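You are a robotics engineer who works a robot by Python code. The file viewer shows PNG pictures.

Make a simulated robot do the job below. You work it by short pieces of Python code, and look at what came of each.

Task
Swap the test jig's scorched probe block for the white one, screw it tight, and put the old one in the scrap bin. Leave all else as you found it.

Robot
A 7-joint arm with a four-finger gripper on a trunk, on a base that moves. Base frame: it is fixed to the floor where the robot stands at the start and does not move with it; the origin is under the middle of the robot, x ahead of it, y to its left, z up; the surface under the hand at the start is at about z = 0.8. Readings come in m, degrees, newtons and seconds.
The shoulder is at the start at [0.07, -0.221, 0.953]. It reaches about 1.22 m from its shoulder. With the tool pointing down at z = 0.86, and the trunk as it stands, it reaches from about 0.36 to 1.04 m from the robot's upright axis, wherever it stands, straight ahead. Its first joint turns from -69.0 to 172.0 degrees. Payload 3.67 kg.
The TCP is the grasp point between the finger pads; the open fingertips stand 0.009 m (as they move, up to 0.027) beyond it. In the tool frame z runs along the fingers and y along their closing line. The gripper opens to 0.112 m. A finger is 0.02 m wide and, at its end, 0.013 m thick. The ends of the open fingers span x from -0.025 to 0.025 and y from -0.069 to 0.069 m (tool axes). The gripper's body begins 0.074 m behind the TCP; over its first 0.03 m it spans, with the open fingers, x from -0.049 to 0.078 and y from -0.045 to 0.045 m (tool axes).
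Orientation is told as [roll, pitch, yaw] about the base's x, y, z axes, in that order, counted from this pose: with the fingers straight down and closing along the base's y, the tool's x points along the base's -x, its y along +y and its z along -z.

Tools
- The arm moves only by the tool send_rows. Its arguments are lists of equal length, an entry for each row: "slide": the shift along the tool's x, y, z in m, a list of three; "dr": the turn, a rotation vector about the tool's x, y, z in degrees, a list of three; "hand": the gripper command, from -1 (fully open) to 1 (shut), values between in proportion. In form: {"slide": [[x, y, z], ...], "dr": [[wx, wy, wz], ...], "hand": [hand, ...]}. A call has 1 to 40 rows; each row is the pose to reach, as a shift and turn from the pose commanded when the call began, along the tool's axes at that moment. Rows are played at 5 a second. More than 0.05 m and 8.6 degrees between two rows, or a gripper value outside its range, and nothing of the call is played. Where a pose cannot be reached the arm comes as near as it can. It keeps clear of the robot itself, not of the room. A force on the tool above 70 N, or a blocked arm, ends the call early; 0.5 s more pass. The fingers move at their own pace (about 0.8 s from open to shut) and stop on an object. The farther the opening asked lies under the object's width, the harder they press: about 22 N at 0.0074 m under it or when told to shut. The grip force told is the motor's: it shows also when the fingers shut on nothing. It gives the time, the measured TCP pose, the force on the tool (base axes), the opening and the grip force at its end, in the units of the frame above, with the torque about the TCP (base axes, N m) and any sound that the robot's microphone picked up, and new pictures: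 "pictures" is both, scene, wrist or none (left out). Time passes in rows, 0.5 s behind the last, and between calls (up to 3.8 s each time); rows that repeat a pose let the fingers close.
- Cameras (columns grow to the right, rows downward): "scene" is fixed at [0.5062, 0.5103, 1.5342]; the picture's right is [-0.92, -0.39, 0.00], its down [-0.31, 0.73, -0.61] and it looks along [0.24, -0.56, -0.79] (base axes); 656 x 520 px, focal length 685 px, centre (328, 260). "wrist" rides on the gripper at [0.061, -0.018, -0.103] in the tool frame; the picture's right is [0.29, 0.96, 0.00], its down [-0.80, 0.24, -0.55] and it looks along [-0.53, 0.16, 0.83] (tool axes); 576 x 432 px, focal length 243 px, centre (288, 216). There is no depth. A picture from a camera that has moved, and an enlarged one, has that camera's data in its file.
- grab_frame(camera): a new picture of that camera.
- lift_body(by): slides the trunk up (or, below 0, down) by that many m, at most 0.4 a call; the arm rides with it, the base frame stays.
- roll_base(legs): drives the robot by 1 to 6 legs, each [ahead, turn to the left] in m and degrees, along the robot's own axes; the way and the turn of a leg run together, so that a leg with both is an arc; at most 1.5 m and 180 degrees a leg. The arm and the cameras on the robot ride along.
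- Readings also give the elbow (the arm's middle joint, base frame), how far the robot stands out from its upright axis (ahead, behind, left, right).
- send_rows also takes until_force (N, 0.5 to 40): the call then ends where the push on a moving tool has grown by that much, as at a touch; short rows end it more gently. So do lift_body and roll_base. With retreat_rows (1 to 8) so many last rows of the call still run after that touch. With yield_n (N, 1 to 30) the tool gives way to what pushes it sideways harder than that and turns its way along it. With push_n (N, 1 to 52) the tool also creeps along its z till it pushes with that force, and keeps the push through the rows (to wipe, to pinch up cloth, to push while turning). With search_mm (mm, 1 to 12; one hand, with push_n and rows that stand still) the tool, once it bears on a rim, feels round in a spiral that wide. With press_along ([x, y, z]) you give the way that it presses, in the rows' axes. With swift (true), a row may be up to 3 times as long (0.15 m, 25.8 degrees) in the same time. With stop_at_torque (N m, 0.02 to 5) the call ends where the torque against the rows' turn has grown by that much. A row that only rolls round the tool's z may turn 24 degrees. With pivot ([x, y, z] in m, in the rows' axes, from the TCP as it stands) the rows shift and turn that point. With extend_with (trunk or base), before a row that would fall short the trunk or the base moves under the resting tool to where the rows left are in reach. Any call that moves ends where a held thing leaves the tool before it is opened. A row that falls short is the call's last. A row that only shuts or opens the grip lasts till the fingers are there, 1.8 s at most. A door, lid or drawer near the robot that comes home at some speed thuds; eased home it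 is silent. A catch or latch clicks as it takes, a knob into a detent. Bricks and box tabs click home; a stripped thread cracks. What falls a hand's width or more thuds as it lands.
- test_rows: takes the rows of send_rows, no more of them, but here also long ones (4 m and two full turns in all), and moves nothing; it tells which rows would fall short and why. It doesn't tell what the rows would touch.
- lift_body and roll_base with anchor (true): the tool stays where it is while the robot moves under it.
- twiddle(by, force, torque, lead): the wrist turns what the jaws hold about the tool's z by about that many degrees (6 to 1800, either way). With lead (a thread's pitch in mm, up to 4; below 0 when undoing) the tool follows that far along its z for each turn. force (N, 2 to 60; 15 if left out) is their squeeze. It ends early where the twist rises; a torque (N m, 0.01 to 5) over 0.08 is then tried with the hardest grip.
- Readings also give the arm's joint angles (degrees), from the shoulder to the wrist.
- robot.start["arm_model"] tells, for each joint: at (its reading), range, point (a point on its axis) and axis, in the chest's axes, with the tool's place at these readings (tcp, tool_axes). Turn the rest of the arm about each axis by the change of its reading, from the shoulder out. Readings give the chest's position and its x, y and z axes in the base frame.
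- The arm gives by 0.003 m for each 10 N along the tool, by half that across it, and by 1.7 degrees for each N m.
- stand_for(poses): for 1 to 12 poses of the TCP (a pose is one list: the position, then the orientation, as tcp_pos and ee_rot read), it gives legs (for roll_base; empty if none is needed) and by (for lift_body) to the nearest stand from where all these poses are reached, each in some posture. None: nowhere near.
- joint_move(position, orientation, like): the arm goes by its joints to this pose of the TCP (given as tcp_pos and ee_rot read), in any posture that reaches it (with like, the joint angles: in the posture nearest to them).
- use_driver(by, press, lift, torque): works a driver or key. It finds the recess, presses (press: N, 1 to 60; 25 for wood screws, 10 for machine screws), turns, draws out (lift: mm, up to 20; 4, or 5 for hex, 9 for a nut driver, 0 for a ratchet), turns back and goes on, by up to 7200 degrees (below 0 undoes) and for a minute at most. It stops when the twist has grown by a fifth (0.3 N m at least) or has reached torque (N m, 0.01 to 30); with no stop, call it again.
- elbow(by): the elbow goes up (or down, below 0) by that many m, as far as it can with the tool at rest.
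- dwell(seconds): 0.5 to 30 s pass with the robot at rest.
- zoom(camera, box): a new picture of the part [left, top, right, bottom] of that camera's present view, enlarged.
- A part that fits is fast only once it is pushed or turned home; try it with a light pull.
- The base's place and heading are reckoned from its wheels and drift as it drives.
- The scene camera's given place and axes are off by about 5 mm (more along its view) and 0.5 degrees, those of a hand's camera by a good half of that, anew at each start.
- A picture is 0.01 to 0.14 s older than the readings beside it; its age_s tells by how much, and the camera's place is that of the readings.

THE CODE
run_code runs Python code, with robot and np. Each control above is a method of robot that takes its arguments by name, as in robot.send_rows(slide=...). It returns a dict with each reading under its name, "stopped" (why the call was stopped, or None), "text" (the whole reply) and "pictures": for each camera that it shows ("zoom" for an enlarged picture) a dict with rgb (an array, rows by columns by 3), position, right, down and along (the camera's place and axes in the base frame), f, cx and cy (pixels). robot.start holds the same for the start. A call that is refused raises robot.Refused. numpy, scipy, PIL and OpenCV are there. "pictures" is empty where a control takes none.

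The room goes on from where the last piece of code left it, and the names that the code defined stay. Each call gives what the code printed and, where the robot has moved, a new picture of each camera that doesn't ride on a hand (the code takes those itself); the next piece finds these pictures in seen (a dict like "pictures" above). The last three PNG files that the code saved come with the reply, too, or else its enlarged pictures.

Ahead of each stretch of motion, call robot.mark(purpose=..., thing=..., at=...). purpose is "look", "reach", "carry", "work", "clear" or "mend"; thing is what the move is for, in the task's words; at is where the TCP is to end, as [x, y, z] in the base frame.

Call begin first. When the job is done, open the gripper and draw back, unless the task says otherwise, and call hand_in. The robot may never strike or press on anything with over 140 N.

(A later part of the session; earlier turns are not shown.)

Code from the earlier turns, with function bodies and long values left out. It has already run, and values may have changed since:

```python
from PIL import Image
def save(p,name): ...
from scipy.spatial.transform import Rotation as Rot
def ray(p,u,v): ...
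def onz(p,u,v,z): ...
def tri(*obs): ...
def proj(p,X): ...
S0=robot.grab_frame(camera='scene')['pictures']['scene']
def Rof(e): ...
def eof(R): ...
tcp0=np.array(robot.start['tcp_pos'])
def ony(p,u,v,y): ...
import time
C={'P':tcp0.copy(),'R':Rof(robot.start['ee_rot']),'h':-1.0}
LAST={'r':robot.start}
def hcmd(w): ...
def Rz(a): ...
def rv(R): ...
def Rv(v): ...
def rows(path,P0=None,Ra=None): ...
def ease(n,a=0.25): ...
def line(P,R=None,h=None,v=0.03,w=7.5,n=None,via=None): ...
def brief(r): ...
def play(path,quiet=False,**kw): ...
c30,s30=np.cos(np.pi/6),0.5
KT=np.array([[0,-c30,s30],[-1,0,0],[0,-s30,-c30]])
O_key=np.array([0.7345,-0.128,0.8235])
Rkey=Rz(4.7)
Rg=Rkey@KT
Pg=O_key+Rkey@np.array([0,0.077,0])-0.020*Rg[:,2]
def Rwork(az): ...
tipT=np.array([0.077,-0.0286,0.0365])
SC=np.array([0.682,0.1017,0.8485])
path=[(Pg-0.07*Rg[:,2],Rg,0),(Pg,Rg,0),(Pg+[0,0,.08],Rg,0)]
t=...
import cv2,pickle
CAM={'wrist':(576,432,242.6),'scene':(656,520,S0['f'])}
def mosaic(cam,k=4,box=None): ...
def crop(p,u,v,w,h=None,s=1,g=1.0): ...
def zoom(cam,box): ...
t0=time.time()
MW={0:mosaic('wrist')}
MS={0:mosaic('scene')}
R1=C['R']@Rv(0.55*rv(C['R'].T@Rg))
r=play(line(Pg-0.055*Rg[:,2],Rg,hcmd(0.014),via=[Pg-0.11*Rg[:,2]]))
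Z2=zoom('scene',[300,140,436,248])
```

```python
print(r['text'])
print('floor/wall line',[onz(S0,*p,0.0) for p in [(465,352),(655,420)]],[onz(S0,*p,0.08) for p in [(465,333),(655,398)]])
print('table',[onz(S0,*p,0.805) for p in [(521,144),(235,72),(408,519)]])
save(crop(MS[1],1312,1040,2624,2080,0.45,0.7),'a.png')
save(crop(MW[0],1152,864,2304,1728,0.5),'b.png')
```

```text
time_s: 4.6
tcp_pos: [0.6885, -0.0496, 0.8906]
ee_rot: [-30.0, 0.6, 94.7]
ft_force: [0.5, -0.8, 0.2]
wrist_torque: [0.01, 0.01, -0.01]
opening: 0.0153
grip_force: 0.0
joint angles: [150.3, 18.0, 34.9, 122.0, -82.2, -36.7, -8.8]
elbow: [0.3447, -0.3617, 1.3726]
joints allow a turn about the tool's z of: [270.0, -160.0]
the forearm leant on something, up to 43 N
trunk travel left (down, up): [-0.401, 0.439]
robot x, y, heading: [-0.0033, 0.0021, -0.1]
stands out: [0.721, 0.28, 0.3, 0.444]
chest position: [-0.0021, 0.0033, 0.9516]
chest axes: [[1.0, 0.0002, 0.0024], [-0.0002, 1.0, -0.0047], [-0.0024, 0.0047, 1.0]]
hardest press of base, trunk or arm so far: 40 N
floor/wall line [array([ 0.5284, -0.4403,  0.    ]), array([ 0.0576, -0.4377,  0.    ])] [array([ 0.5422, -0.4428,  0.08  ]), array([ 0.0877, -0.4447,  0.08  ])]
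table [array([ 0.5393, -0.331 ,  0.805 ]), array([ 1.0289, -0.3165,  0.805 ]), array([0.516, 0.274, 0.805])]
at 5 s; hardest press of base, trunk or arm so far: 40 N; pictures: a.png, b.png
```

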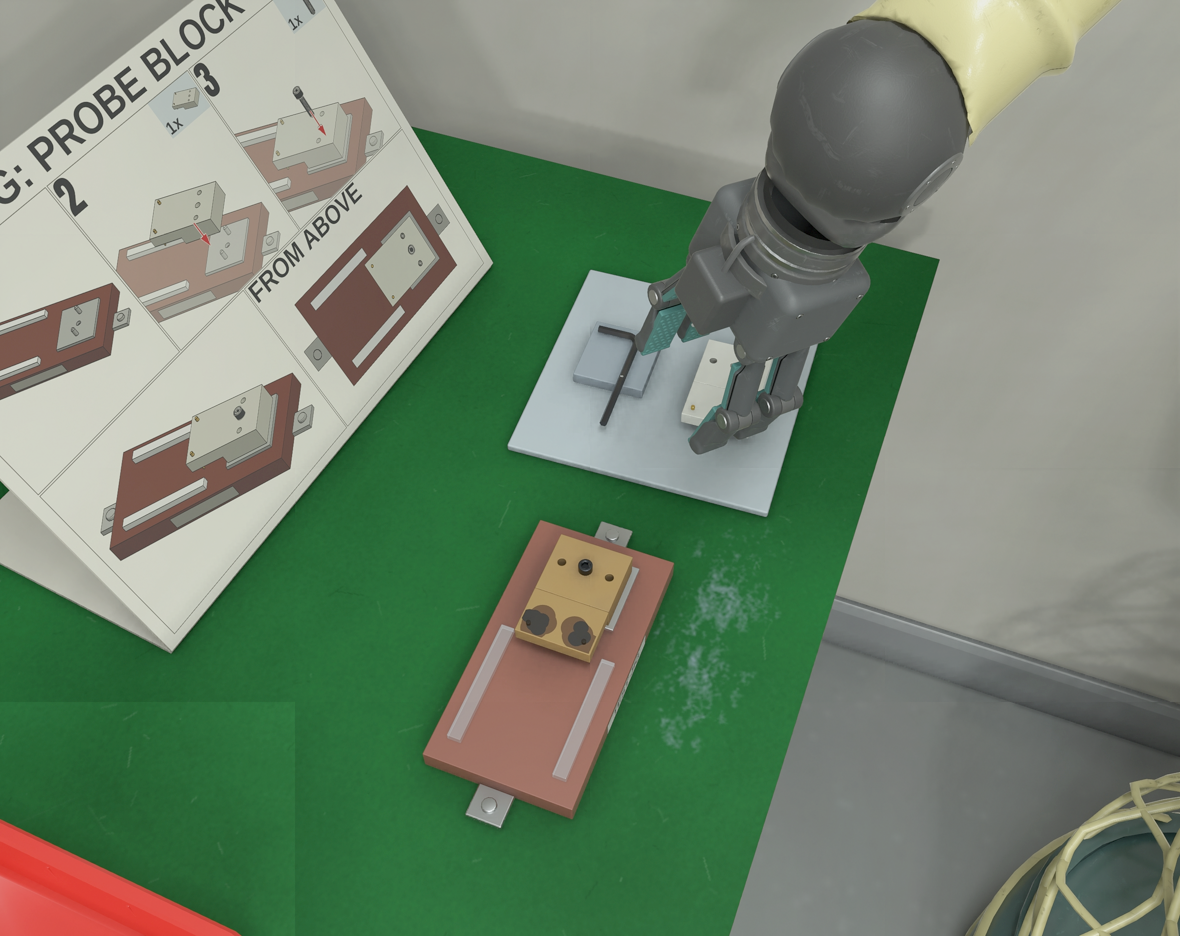

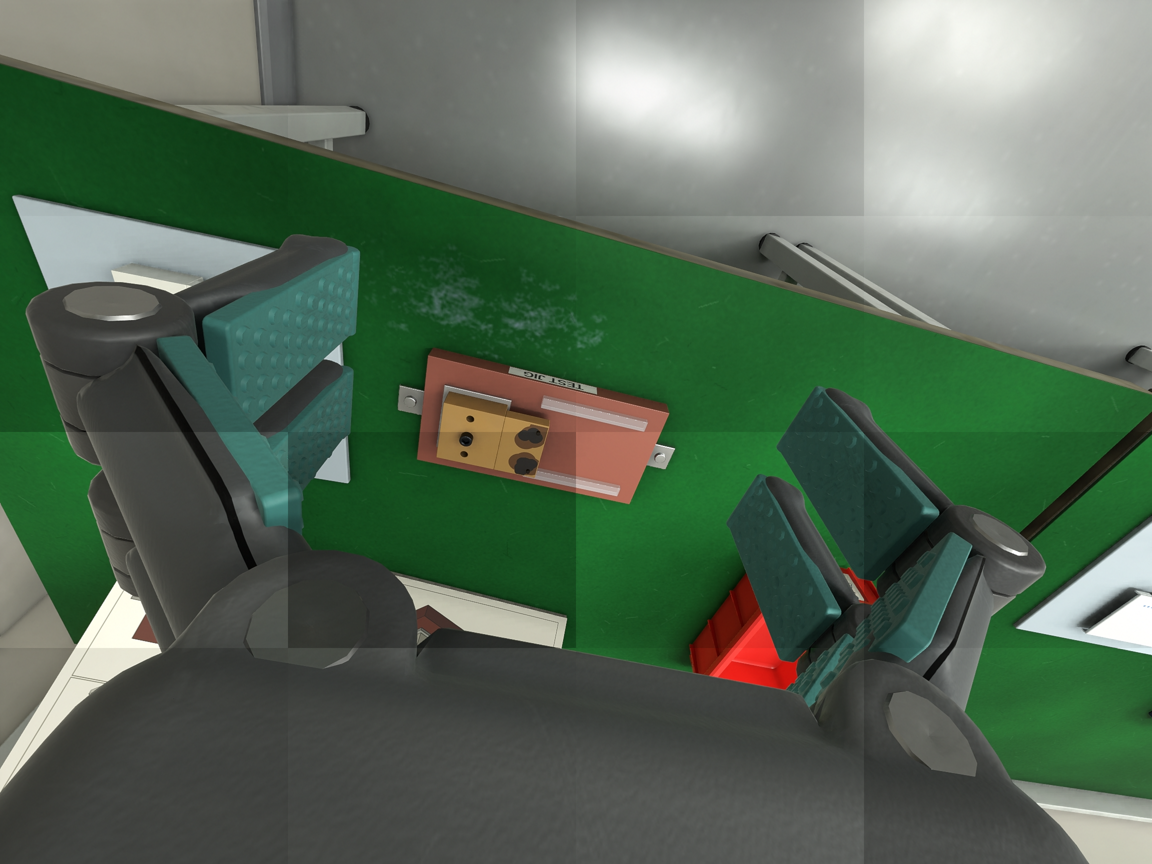

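```python
sh=np.array([0.069,-0.2218,0.952]); wc=np.array(r['tcp_pos'])-0.2215*Rof(r['ee_rot'])[:,2]; el=np.array(r['elbow'])
ax=(wc-sh)/np.linalg.norm(wc-sh)
cand=[sh+Rv(ax*a)@(el-sh) for a in range(0,-50,-5)]
print(np.array(cand))
by=max(c[2] for c in cand)-el[2]
robot.mark(purpose='mend',thing='elbow off the wall',at=C['P'].tolist())
r=robot.elbow(by=float(round(by,3))); LAST['r']=r; print(r['text'])
```

```text
[[ 0.3447 -0.3617  1.3726]
 [ 0.3309 -0.3326  1.3898]
 [ 0.3172 -0.302   1.4041]
 [ 0.3039 -0.27    1.4156]
 [ 0.291  -0.237   1.4242]
 [ 0.2786 -0.2031  1.4297]
 [ 0.2668 -0.1687  1.4321]
 [ 0.2557 -0.134   1.4315]
 [ 0.2454 -0.0992  1.4277]
 [ 0.2359 -0.0646  1.4209]]
time_s: 6.1
tcp_pos: [0.6907, -0.0534, 0.8883]
ee_rot: [-29.9, -0.1, 94.7]
ft_force: [0.2, -0.3, 0.6]
wrist_torque: [0.03, -0.01, -0.04]
opening: 0.0153
grip_force: 0.1
joint angles: [158.9, 2.2, 21.6, 122.0, -60.9, -17.9, -22.1]
elbow: [0.2877, -0.2307, 1.4275]
the forearm leant on something, up to 43 N
trunk travel left (down, up): [-0.401, 0.439]
robot x, y, heading: [-0.0032, 0.0021, -0.1]
stands out: [0.724, 0.28, 0.3, 0.309]
chest position: [0.0, -0.0002, 0.9515]
chest axes: [[1.0, -0.0001, -0.0003], [0.0001, 1.0, 0.0007], [0.0003, -0.0007, 1.0]]
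hardest press of base, trunk or arm so far: 43 N
at 6 s; hardest press of base, trunk or arm so far: 43 N; pictures: scene
```

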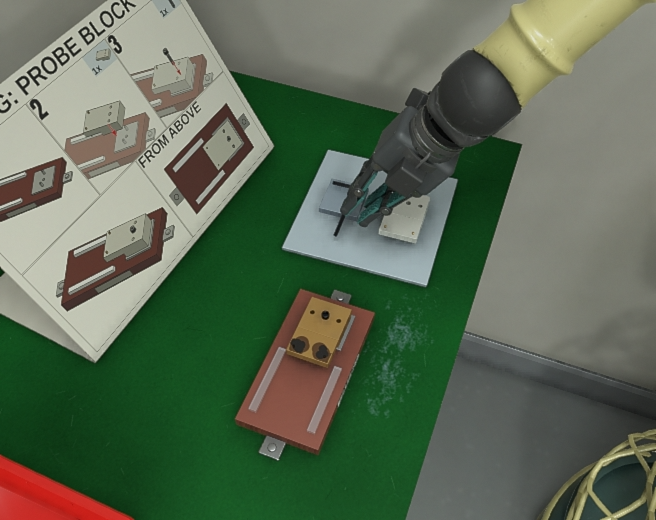

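```python
MW[3]=mosaic('wrist'); MS[3]=mosaic('scene',box=[200,0,528,390])
print(MW[3]['position'],MW[3]['tcp']+Rof(MW[3]['rot'])@np.array([.061,-.018,-.103]))
for k in MW: 
    Rt=Rof(MW[k]['rot']); print(Rt.T@(MW[k]['position']-MW[k]['tcp']),Rt.T@MW[k]['along'],Rt.T@MW[k]['right'],MW[k]['f'])
print(MS[0]['f'])
save(crop(MW[3],1152,864,2304,1728,0.5),'a.png')
save(crop(MS[0],1400,1220,1000,1300,1),'b.png')
```

```text
[ 0.6614 -0.1194  0.9869] [ 0.6601 -0.1173  0.9865]
[ 0.0609 -0.0186 -0.1028] [-0.5308  0.1596  0.8323] [0.2884 0.9576 0.0003] 970.4
[ 0.0609 -0.0187 -0.1033] [-0.5296  0.1605  0.833 ] [ 0.2879  0.9577 -0.0015] 970.4
[ 0.0616 -0.019  -0.1027] [-0.5308  0.1594  0.8324] [0.2893 0.9572 0.0012] 970.4
[ 0.0632 -0.0192 -0.1028] [-0.5295  0.1597  0.8331] [ 0.2886  0.9575 -0.    ] 970.4
2741.2
at 6 s; hardest press of base, trunk or arm so far: 43 N; pictures: a.png, b.png
```

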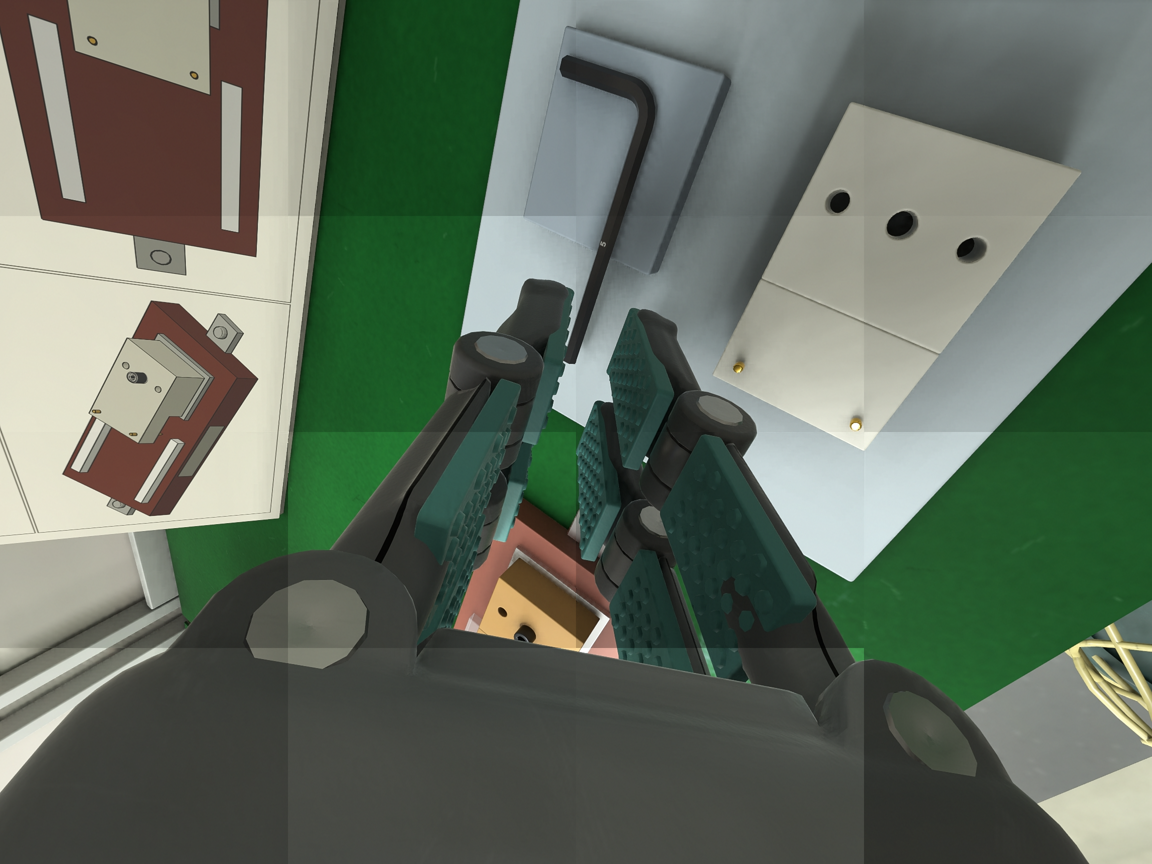

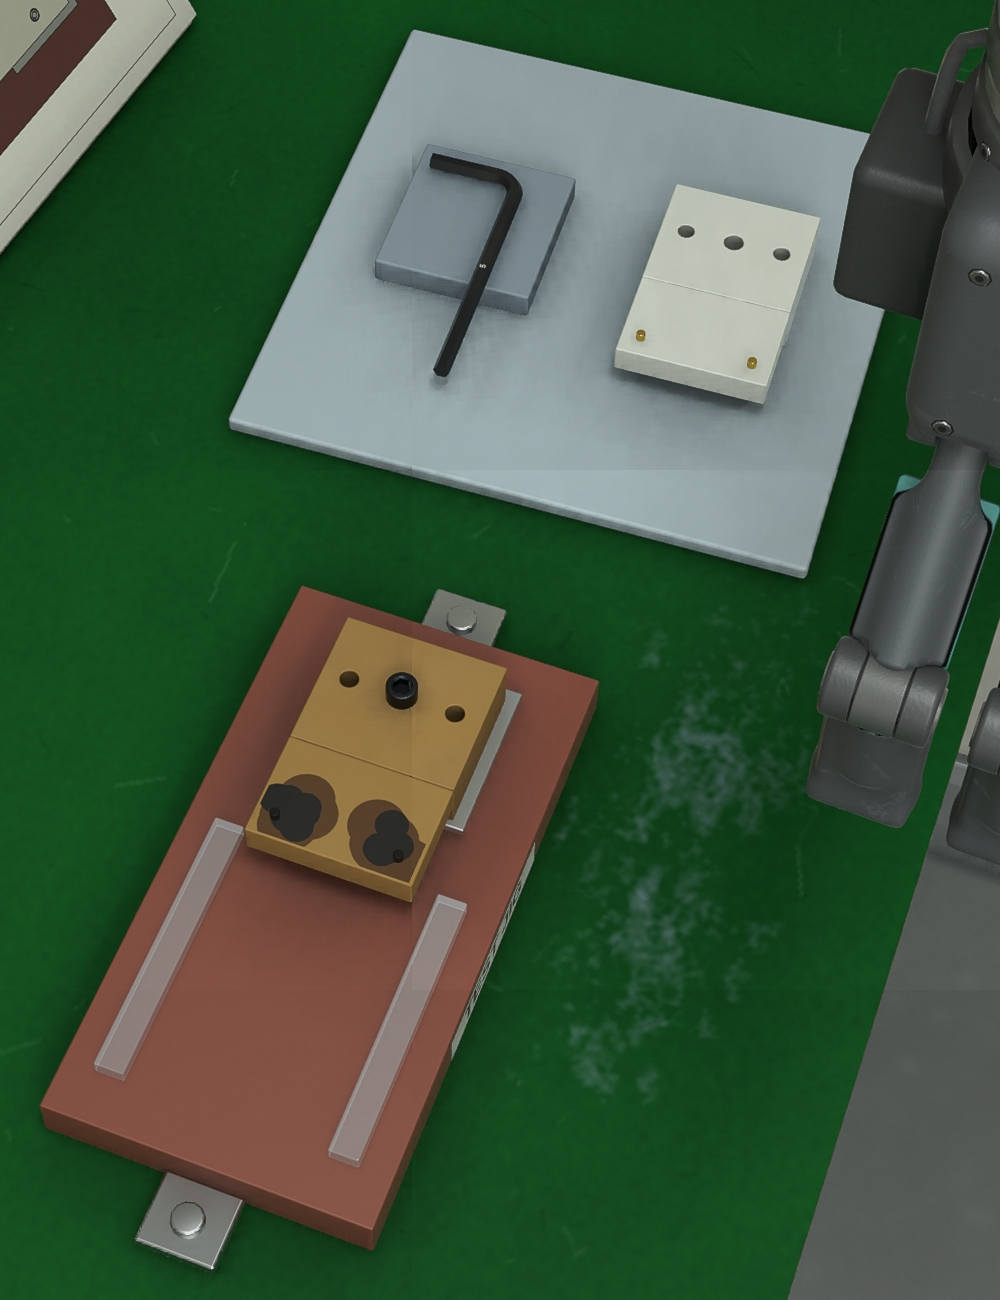

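```python
PIC={'S':MS[0],'W0':MW[0],'W1':MW[1],'W2':MW[2],'W3':MW[3]}
OBS={}
def add(pic,d,s=1,o=(0,0)):
    for k,(u,v) in d.items(): OBS[(pic,k)]=np.array([u*s+o[0],v*s+o[1]],float)
add('S',dict(w1=(677,184),w2=(820,217),w3=(766,385),w4=(615,348),wA=(686,231),wC=(734,242.5),wB=(781.5,254),t3=(806,571),t4=(229,420),r1=(428,144),r2=(576,178),r3=(528,298),r4=(375,261),five=(482.5,266.5),
 oA=(349,679),oB=(455,713.5),sc=(401.5,686),o1=(348,617),o2=(507,668),o3=(412,885),o4=(246,828),j1=(302,586),j2=(599,682),j3=(375,1232),j4=(40,1107),b1=(461,618),b2=(187,1218)),1,(900,570))
add('W3',dict(w1=(851,102),w2=(1082,172),w3=(864,450),w4=(713,375),wA=(838,201.5),wC=(902,224),wB=(971.5,249.5),t3=(852,582),r1=(567,26),r2=(724,73),r3=(650,273),r4=(524,215),five=(603,244),oA=(502.5,611.5),o1=(504,573),o2=(584,629)),2)
add('W2',dict(w1=(856,80),w2=(1085,147),w3=(867,431),w4=(717,357),wA=(842,180.5),wC=(906,202.5),wB=(976,227),t3=(855,568),r1=(571,9),r2=(729,55),r3=(654,257),r4=(527,201),five=(606.5,227.5),oA=(502.5,602),sc=(523,630)),2)
add('W1',dict(w3=(644,44),w4=(539,112),t3=(758,150),r3=(468,107),r4=(391,164),five=(430,122),oA=(602,433),oB=(655.5,423),sc=(626,432),o1=(578,404),o2=(660,387),j1=(543,374),j2=(696,331),b1=(609,328)),2)
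add('W0',dict(oA=(464,454),oB=(470.5,419),sc=(465.5,440.5),o1=(437.5,456.5),o2=(444,404),o3=(549,427),j1=(417.5,459),j2=(428.5,356),j3=(668.5,413),j4=(630,504),b1=(409.5,401.5),b2=(660.5,458),t4=(350,483)),2)
def montage(keys,name,half=20,s=5,cols=6,pts=None):
    tiles=[]
    for key in keys:
        u,v=(pts or OBS)[key]; q=crop(PIC[key[0]],u,v,2*half,2*half,s); a=q['rgb'].astype(float)
        a=np.clip((a-a.min())/(a.max()-a.min()+1)*255,0,255).astype(np.uint8).copy()
        x=(u-PIC[key[0]]['cx'])*s+q['cx']; y=(v-PIC[key[0]]['cy'])*s+q['cy']
        cv2.drawMarker(a,(int(x),int(y)),(255,0,255),cv2.MARKER_CROSS,11,1); cv2.putText(a,' '.join(key),(2,12),0,0.45,(255,255,0),1); tiles.append(a)
    while len(tiles)%cols: tiles.append(tiles[0]*0)
    Image.fromarray(np.vstack([np.hstack(tiles[i:i+cols]) for i in range(0,len(tiles),cols)])).save(name)
K=list(OBS); montage(K[:27],'a.png'); montage(K[27:58],'b.png'); montage(K[58:],'c.png')
```

```text
at 6 s; hardest press of base, trunk or arm so far: 43 N; pictures: a.png, b.png, c.png
```

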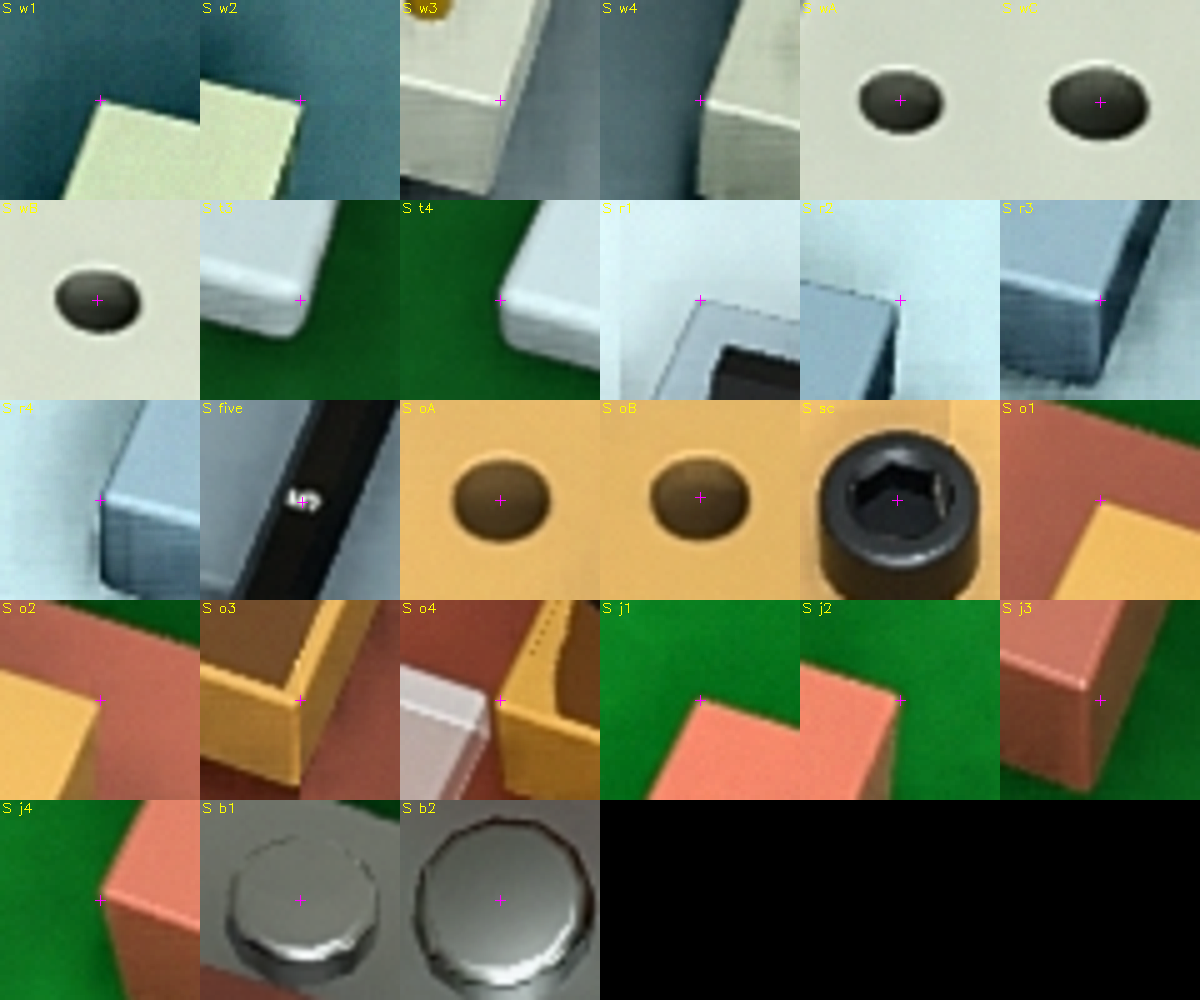

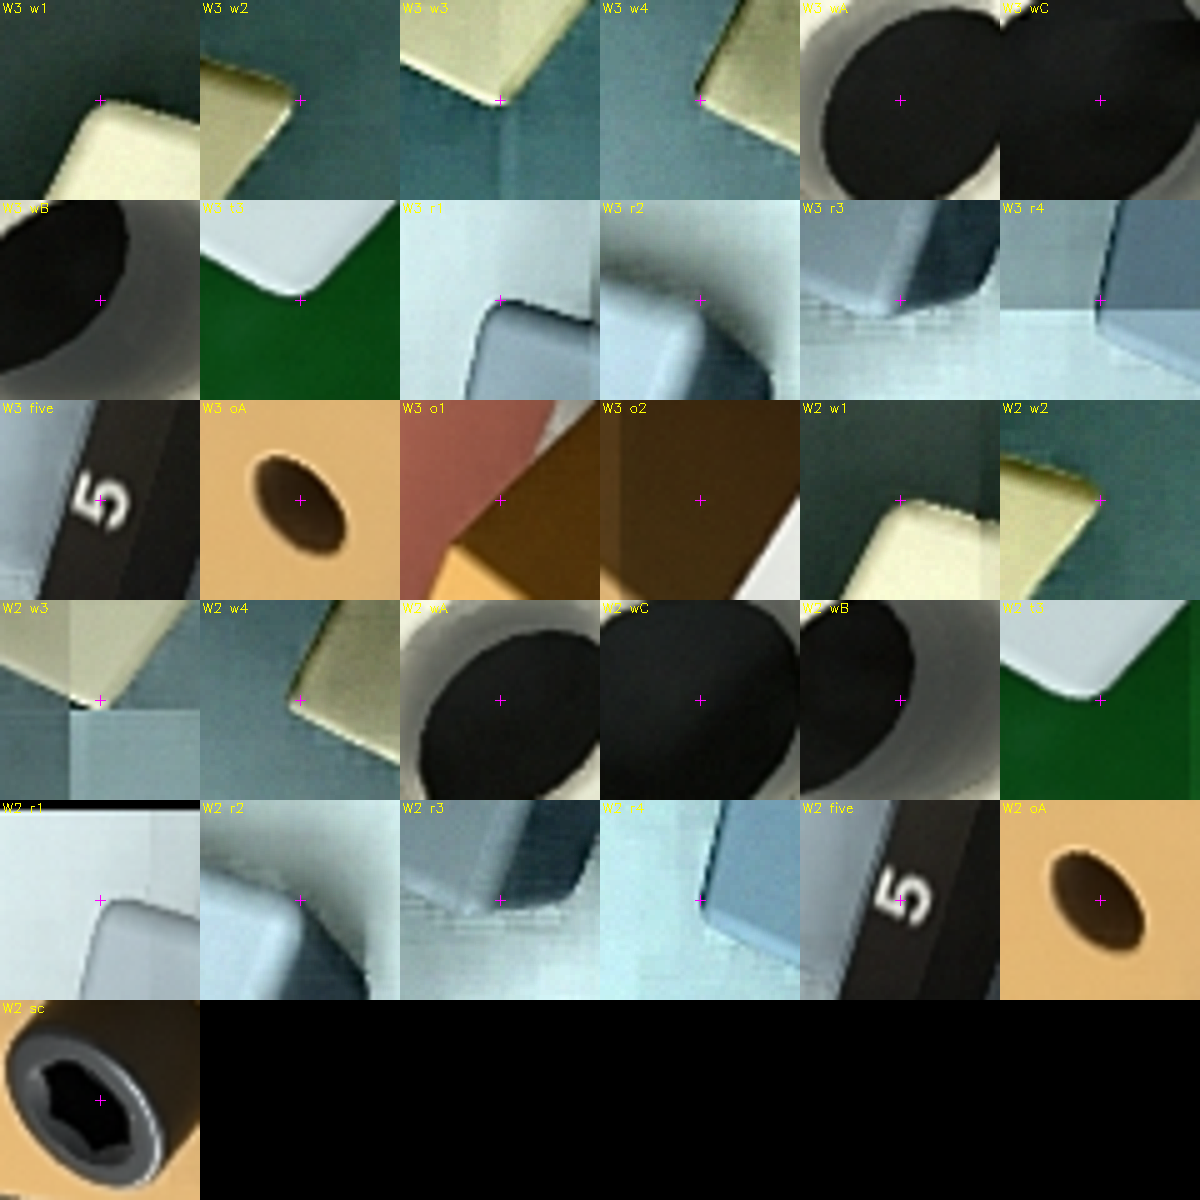

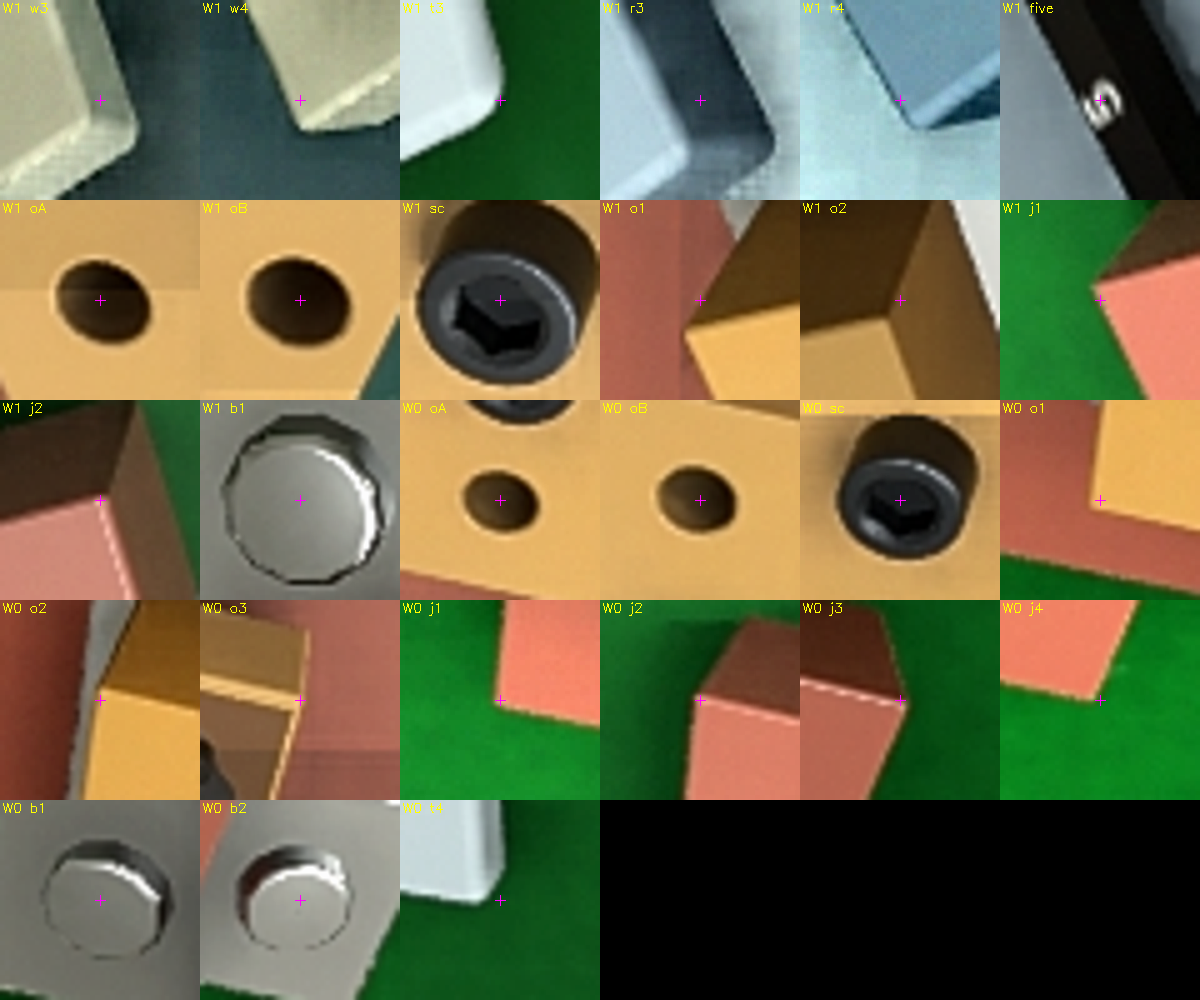

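```python
from scipy.optimize import least_squares
from scipy import ndimage as ndi
def fix(pic,d,s=5):
    for k,(a,b) in d.items(): OBS[(pic,k)]+=np.array([a,b])/s
fix('S',dict(w2=(3,2),w3=(2,3),w4=(3,1),r2=(-2,7),r4=(2,-3),five=(1,-2),sc=(3,-3),o2=(1,2),o3=(0,3),o4=(1,4),j1=(0,-1),j2=(1,-3),j3=(-12,-11),j4=(0,-8),b1=(3,-2),b2=(4,2)))
fix('W3',dict(w1=(-4,2),w2=(-3,0),w3=(0,6),w4=(-5,-2),r1=(-8,3),r2=(3,8),r3=(-10,15),r4=(-4,22),five=(2,1),o1=(-47,42),t3=(-2,0)))
fix('W2',dict(w1=(0,4),w2=(3,-3),w3=(3,10),w4=(-11,3),r1=(5,2),r2=(4,2),r3=(-15,12),r4=(0,12),five=(3,-4),sc=(-16,8),t3=(-10,2)))
fix('W1',dict(w3=(-8,22),w4=(2,29),r3=(-10,52),r4=(10,26),five=(4,5),sc=(-1,15),o1=(-15,30),o2=(-10,13),j1=(-7,-12),j2=(2,-7),b1=(1,10),t3=(-3,0)))
fix('W0',dict(sc=(1,7),o1=(-10,6),o2=(-3,-11),o3=(2,2),j1=(-6,5),j2=(-6,-4),j3=(7,6),j4=(-5,1),b1=(4,8),b2=(-1,7),t4=(-17,4)))
del OBS[('W3','o2')]
def holefit(p,uv,rmin,rmax,dark=True):
    g=ndi.gaussian_filter(np.asarray(p['rgb']).astype(float).mean(2),0.8); c=np.array(uv,float)
    for it in range(2):
        pts=[]
        for a in np.linspace(0,2*np.pi,72,endpoint=False):
            rr=np.arange(rmin,rmax,0.2); v=ndi.map_coordinates(g,[c[1]-.5+rr*np.sin(a),c[0]-.5+rr*np.cos(a)],order=1)
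            d=np.gradient(v)*(1 if dark else -1); d=ndi.gaussian_filter1d(d,2)
            pk=[i for i in range(1,len(d)-1) if d[i]>=d[i-1] and d[i]>d[i+1] and d[i]>0.3*d.max()]
            if pk: pts.append(c+rr[pk[-1]]*np.array([np.cos(a),np.sin(a)]))
        pts=np.array(pts,np.float32)
        for k in range(3):
            (x,y),(A,B),t=cv2.fitEllipse(pts); t=np.radians(t); q=(pts-[x,y])@np.array([[np.cos(t),-np.sin(t)],[np.sin(t),np.cos(t)]])
            e=np.abs(np.hypot(q[:,0]/A*2,q[:,1]/B*2)-1); pts=pts[e<=np.quantile(e,0.9)]
        c=np.array([x,y])
    return c,(A,B)
for key in list(OBS):
    if key[1] in('wA','wB','wC','oA','oB'):
        big=key[0]!='S' and key[1][0]=='w'
        c,ab=holefit(PIC[key[0]],OBS[key],*( (15,38) if big else (3,14) if key[0]!='W0' else (3,11))); print(key,c-OBS[key],np.round(ab,1)); OBS[key]=c
PIC['S3']=MS[3]; PIC['S2']=MS[2]; PIC['S1']=MS[1]
save(crop(MS[3],750,750,500,500,2),'a.png'); save(crop(MS[1],1640,760,560,560,2),'b.png'); save(crop(MW[3],1200,800,700,600,1.6,0.7),'c.png')
```

```text
('S', 'wA') [0.2253 0.5308] [12.4 16.7]
('S', 'wC') [-0.1936  0.4205] [14.3 20. ]
('S', 'wB') [0.1594 0.3611] [12.4 17.3]
('S', 'oA') [0.2985 0.2296] [16.5 19.8]
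('S', 'oB') [0.0242 0.402 ] [16.5 20.2]
('W3', 'wA') [-1.1561  2.1479] [44.5 56.1]
('W3', 'wC') [1.087  2.8934] [53.8 67.8]
('W3', 'wB') [0.2927 2.675 ] [48.7 64.4]
('W3', 'oA') [0.0289 1.3226] [13.4 23.2]
('W2', 'wA') [-0.4988  0.482 ] [43.  56.5]
('W2', 'wC') [1.2921 1.4057] [54.  68.2]
('W2', 'wB') [-0.7008  1.415 ] [49.1 63.9]
('W2', 'oA') [-0.4412  0.5359] [13.9 23.3]
('W1', 'oA') [0.7872 0.6031] [15.5 19.6]
('W1', 'oB') [-0.1294  0.5523] [17.  20.9]
('W0', 'oA') [0.2318 0.4017] [11.8 15.2]
('W0', 'oB') [-0.5309  0.0031] [12.8 15.8]
at 6 s; hardest press of base, trunk or arm so far: 43 N; pictures: a.png, b.png, c.png
```

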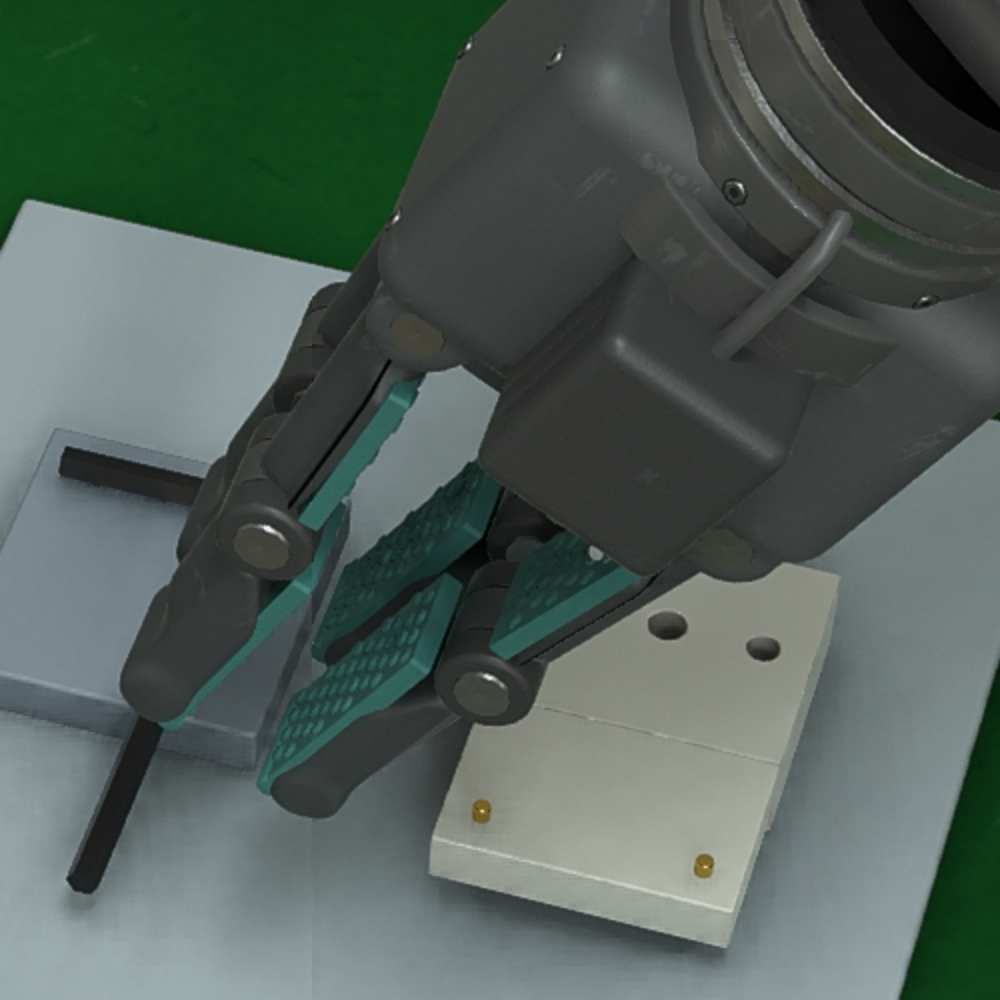

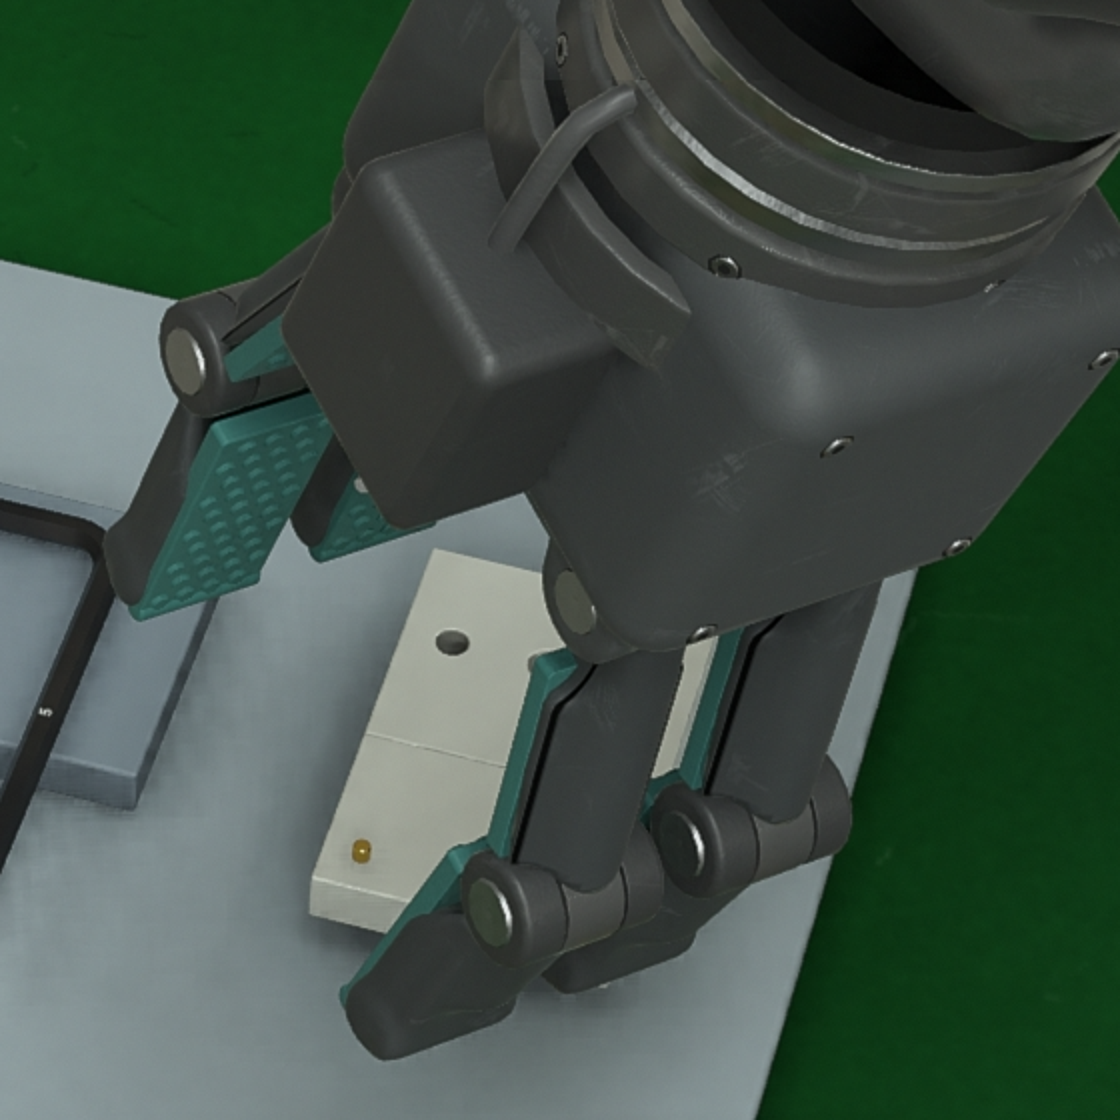

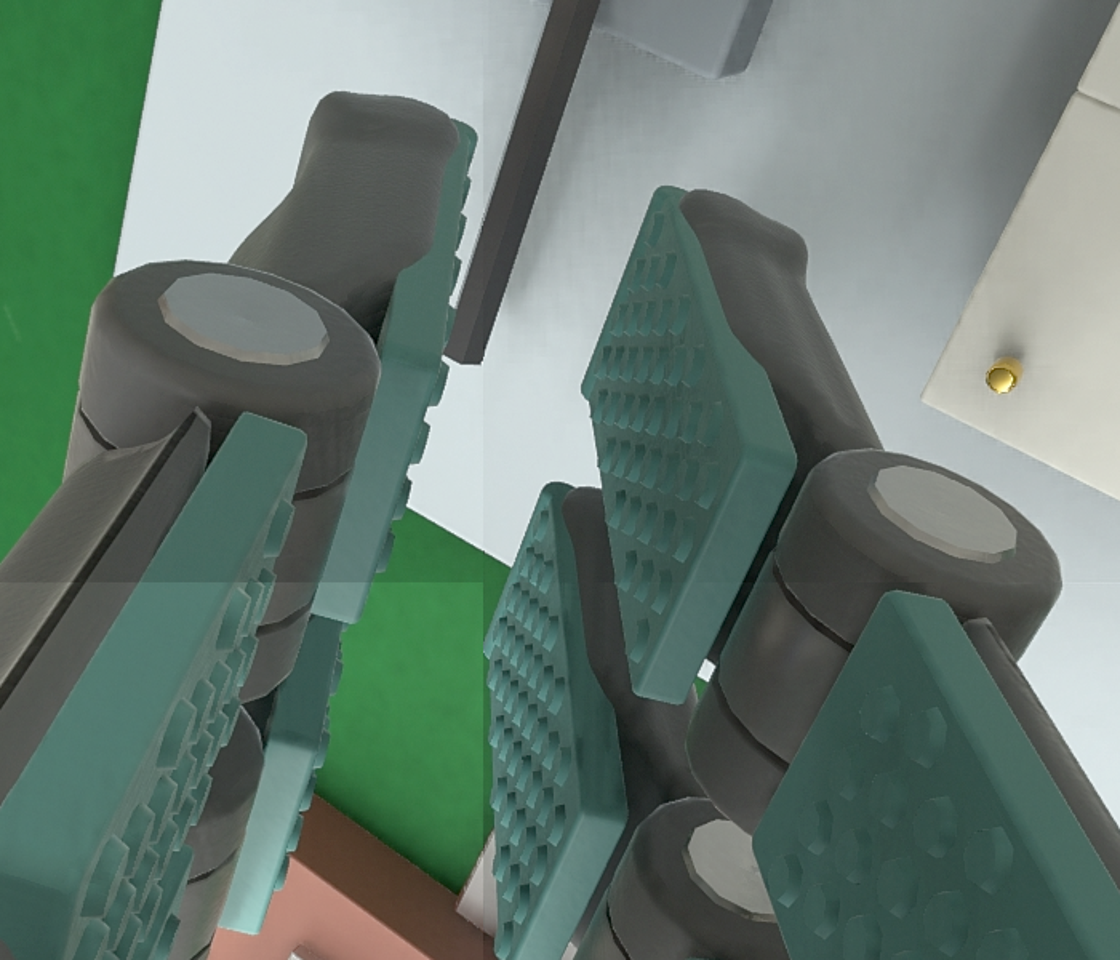

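```python
TC=np.array([0.0609,-0.0185,-0.1030]); al=np.array([-0.5304,0.1597,0.8326]); al/=np.linalg.norm(al); ri=np.array([al[1],-al[0],0]); ri/=np.linalg.norm(ri); RC=np.c_[ri,np.cross(al,ri),al]
def camR(p):
    U,_,V=np.linalg.svd(np.c_[p['right'],p['down'],p['along']]); return U@V
def toolpose(p):
    R=camR(p)@RC.T; return np.array(p['position'])-R@TC,R
HOBS=[]
def addh(pic,idx,l,s,o,sig=1.0):
    for n,sx,sy,u,v in l: HOBS.append((pic,idx,n,np.array([sx,sy,1]),np.array([u/s+o[0],v/s+o[1]]),sig))
addh('W3',3,[('k15',1,-1,244,313),('k15',1,1,945,503)],1.6,(850,500),2)
addh('W3',3,[('po15',1,1,657,186),('pi15',1,1,581,388),('pi15',-1,1,545,484),('po15',-1,1,484,650),('po15',1,-1,480,127)],1.6,(850,500),3)
addh('S3',3,[('k15',-1,-1,261,546),('k15',-1,1,480,694),('bp',-1,-1,416,335),('bp',-1,1,724,552)],2,(500,500),0.8)
addh('S3',3,[('po15',-1,1,257,789),('po15',-1,-1,178,731),('pi15',1,1,312,655)],2,(500,500),1.5)
addh('S1',1,[('k60',-1,-1,184,362),('k60',-1,1,488,912),('bp',-1,1,574,602)],2,(1360,480),0.8)
addh('S1',1,[('po60',-1,-1,143,622),('pi60',-1,-1,260,581),('pi60',1,-1,322,563)],2,(1360,480),1.5)
addh('W1',1,[('k60',1,-1,362,315),('k60',1,1,828,444),('po60',1,-1,488,266),('po60',1,1,708,336),('pi60',-1,1,667,424),('pi60',-1,-1,467,369)],0.5,(0,0),3)
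addh('W1',1,[('bp',1,-1,309,621),('bp',1,1,930,731)],0.5,(0,0),6)
GROUPS=[['w1','w2','w3','w4','wA','wB','wC'],['o1','o2','o3','o4','oA','oB'],['j1','j2','j3','j4'],['r1','r2','r3','r4'],['t3','t4'],['b1','b2']]
def runBA(verbose=True):
    global CAL,PT,HP,DP
    names=sorted({k[1] for k in OBS}); hn=sorted({h[2] for h in HOBS}); idx=sorted({int(k[0][1:]) for k in OBS if k[0][0]=='W'}|{h[1] for h in HOBS})
    X0=[]
    for n in names:
        ob=[(PIC[k[0]],*OBS[k]) for k in OBS if k[1]==n]; X0.append(tri(*ob)[0] if len(ob)>1 else onz(*ob[0],0.843))
    TP={i:toolpose(MW[i]) for i in idx}; Rs=camR(MS[0]); ps=MS[0]['position']
    def unpack(x):
        a=12; dp=dict(zip(idx,x[a:a+6*len(idx)].reshape(-1,6))); a+=6*len(idx)
        pt=dict(zip(names,x[a:a+3*len(names)].reshape(-1,3))); a+=3*len(names)
        return x[:12],dp,pt,dict(zip(hn,x[a:].reshape(-1,3)))
    def res(x):
        c,dp,pt,hp=unpack(x); out=[]
        T={i:(TP[i][0]+dp[i][:3],Rv(dp[i][3:])@TP[i][1]) for i in idx}
        cam={'W%d'%i:(T[i][0]+T[i][1]@(TC+c[:3]),T[i][1]@RC@Rv(c[3:6])) for i in idx}; sc=(ps+c[6:9],Rs@Rv(c[9:12]))
        def pr(pic,X):
            o,R=sc if pic[0]=='S' else cam[pic]; d=R.T@(X-o); p=PIC[pic]; return np.array([p['cx'],p['cy']])+p['f']*d[:2]/d[2]
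        for k,uv in OBS.items(): out+=list((pr(k[0],pt[k[1]])-uv)/(2 if k[1][0] in 'tr' else 0.7 if k[0][0]=='S' else 1))
        for pic,i,n,sg,uv,sig in HOBS: out+=list((pr(pic,T[i][0]+T[i][1]@(hp[n]*sg))-uv)/sig)
        for g in GROUPS:
            z=np.array([pt[n][2] for n in g]); out+=list((z-z.mean())/0.00015)
        out+=list(c[:3]/0.003)+list(c[3:6]/0.3)+list(c[6:9]/0.006)+list(c[9:12]/0.5)
        for i in idx: out+=list(dp[i][:3]/0.0003)+list(dp[i][3:]/0.07)
        return np.array(out)
    x0=np.r_[np.zeros(12+6*len(idx)),np.ravel(X0),np.tile([.025,.02,0],len(hn))]
    s=least_squares(res,x0,x_scale='jac',loss='soft_l1',f_scale=2)
    CAL,DP,PT,HP=unpack(s.x); sd=np.sqrt(np.diag(np.linalg.inv(s.jac.T@s.jac)))
    if verbose:
        print('cost',s.cost,len(s.fun)-len(x0)); print(CAL); print(sd[:12]); print(DP)
        _,_,sp,shp=unpack(sd)
        for n in names: print(n,PT[n],sp[n])
        for n in hn: print(n,HP[n],shp[n])
        lab=list(OBS)+[h[:4] for h in HOBS]; e=s.fun[:2*len(lab)].reshape(-1,2)
        print([(l,np.round(v,1)) for l,v in zip(lab,e) if np.abs(v).max()>2])
def cal(p):
    q=dict(p)
    if p['cam']=='wrist':
        P,R=toolpose(p); o=P+R@(TC+CAL[:3]); Rc=R@RC@Rv(CAL[3:6]); q['TP']=(P,R)
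    else: o=np.array(p['position'])+CAL[6:9]; Rc=camR(p)@Rv(CAL[9:12])
    q.update(position=o,right=Rc[:,0],down=Rc[:,1],along=Rc[:,2]); return q
runBA()
```

```text
cost 26.243570920229992 147
[ 0.003   0.0007  0.0017 -0.0937 -0.3677 -0.4525 -0.0021  0.0023 -0.0024 -0.085  -0.089  -0.1133]
[0.0003 0.0002 0.0014 0.0893 0.0798 0.1027 0.0012 0.0017 0.0019 0.0831 0.0915 0.1006]
{0: array([-0.0002,  0.    ,  0.    ,  0.0189,  0.0171, -0.0035]), 1: array([ 0.0006, -0.0006,  0.0003, -0.0397, -0.0674, -0.0126]), 2: array([-0.0002,  0.0002,  0.0001, -0.0051,  0.0252,  0.0059]), 3: array([-0.0001,  0.0002, -0.0004,  0.0032, -0.0002, -0.0116])}
b1 [0.6848 0.0493 0.8062] [0.0006 0.0004 0.0015]
b2 [0.6775 0.2642 0.8062] [0.0006 0.0008 0.0015]
five [ 0.7309 -0.0805  0.821 ] [0.0008 0.0003 0.0014]
j1 [0.7344 0.0632 0.8146] [0.0006 0.0004 0.0014]
j2 [0.6343 0.0598 0.8146] [0.0006 0.0004 0.0014]
j3 [0.6279 0.2502 0.8146] [0.0005 0.0007 0.0014]
j4 [0.728  0.2536 0.8146] [0.0006 0.0008 0.0014]
o1 [0.7097 0.0815 0.8356] [0.0006 0.0004 0.0014]
o2 [0.6576 0.0797 0.8356] [0.0005 0.0004 0.0014]
o3 [0.655  0.1596 0.8357] [0.0005 0.0005 0.0014]
o4 [0.7067 0.1613 0.8357] [0.0006 0.0006 0.0014]
oA [0.7001 0.1022 0.8357] [0.0005 0.0004 0.0014]
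oB [0.6659 0.101  0.8357] [0.0005 0.0004 0.0014]
r1 [ 0.7735 -0.1323  0.8153] [0.001  0.0005 0.0015]
r2 [ 0.718  -0.1372  0.8153] [0.0008 0.0005 0.0015]
r3 [ 0.7127 -0.0778  0.8153] [0.0008 0.0004 0.0015]
r4 [ 0.7684 -0.073   0.8153] [0.0009 0.0004 0.0015]
sc [0.683  0.1014 0.8415] [0.0005 0.0004 0.0014]
t3 [ 0.5892 -0.0128  0.8048] [0.0006 0.0004 0.0015]
t4 [0.7888 0.0044 0.8048] [0.001  0.0008 0.0015]
w1 [ 0.6815 -0.1413  0.8236] [0.0008 0.0004 0.0014]
w2 [ 0.6297 -0.1457  0.8237] [0.0008 0.0005 0.0014]
w3 [ 0.6229 -0.0661  0.8236] [0.0007 0.0003 0.0014]
w4 [ 0.6746 -0.0617  0.8236] [0.0007 0.0003 0.0014]
wA [ 0.6709 -0.1211  0.8237] [0.0007 0.0004 0.0014]
wB [ 0.6367 -0.1241  0.8237] [0.0007 0.0004 0.0014]
wC [ 0.6537 -0.1227  0.8236] [0.0007 0.0004 0.0014]
bp [ 0.0268  0.0281 -0.0786] [0.0003 0.0002 0.0013]
k15 [ 0.0267  0.0209 -0.0231] [0.0003 0.0001 0.0014]
k60 [ 0.0265  0.0436 -0.0247] [0.0003 0.0002 0.0014]
pi15 [0.0052 0.0083 0.026 ] [0.0003 0.0003 0.0015]
pi60 [0.0051 0.0307 0.0235] [0.0003 0.0003 0.0016]
po15 [0.0254 0.0079 0.0253] [0.0003 0.0002 0.0015]
po60 [0.0248 0.0305 0.0238] [0.0006 0.0005 0.0021]
[(('S3', 3, 'bp', array([-1,  1,  1])), array([ 0.8, -2.5]))]
at 6 s; hardest press of base, trunk or arm so far: 43 N; pictures: none, as the robot has not moved
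```

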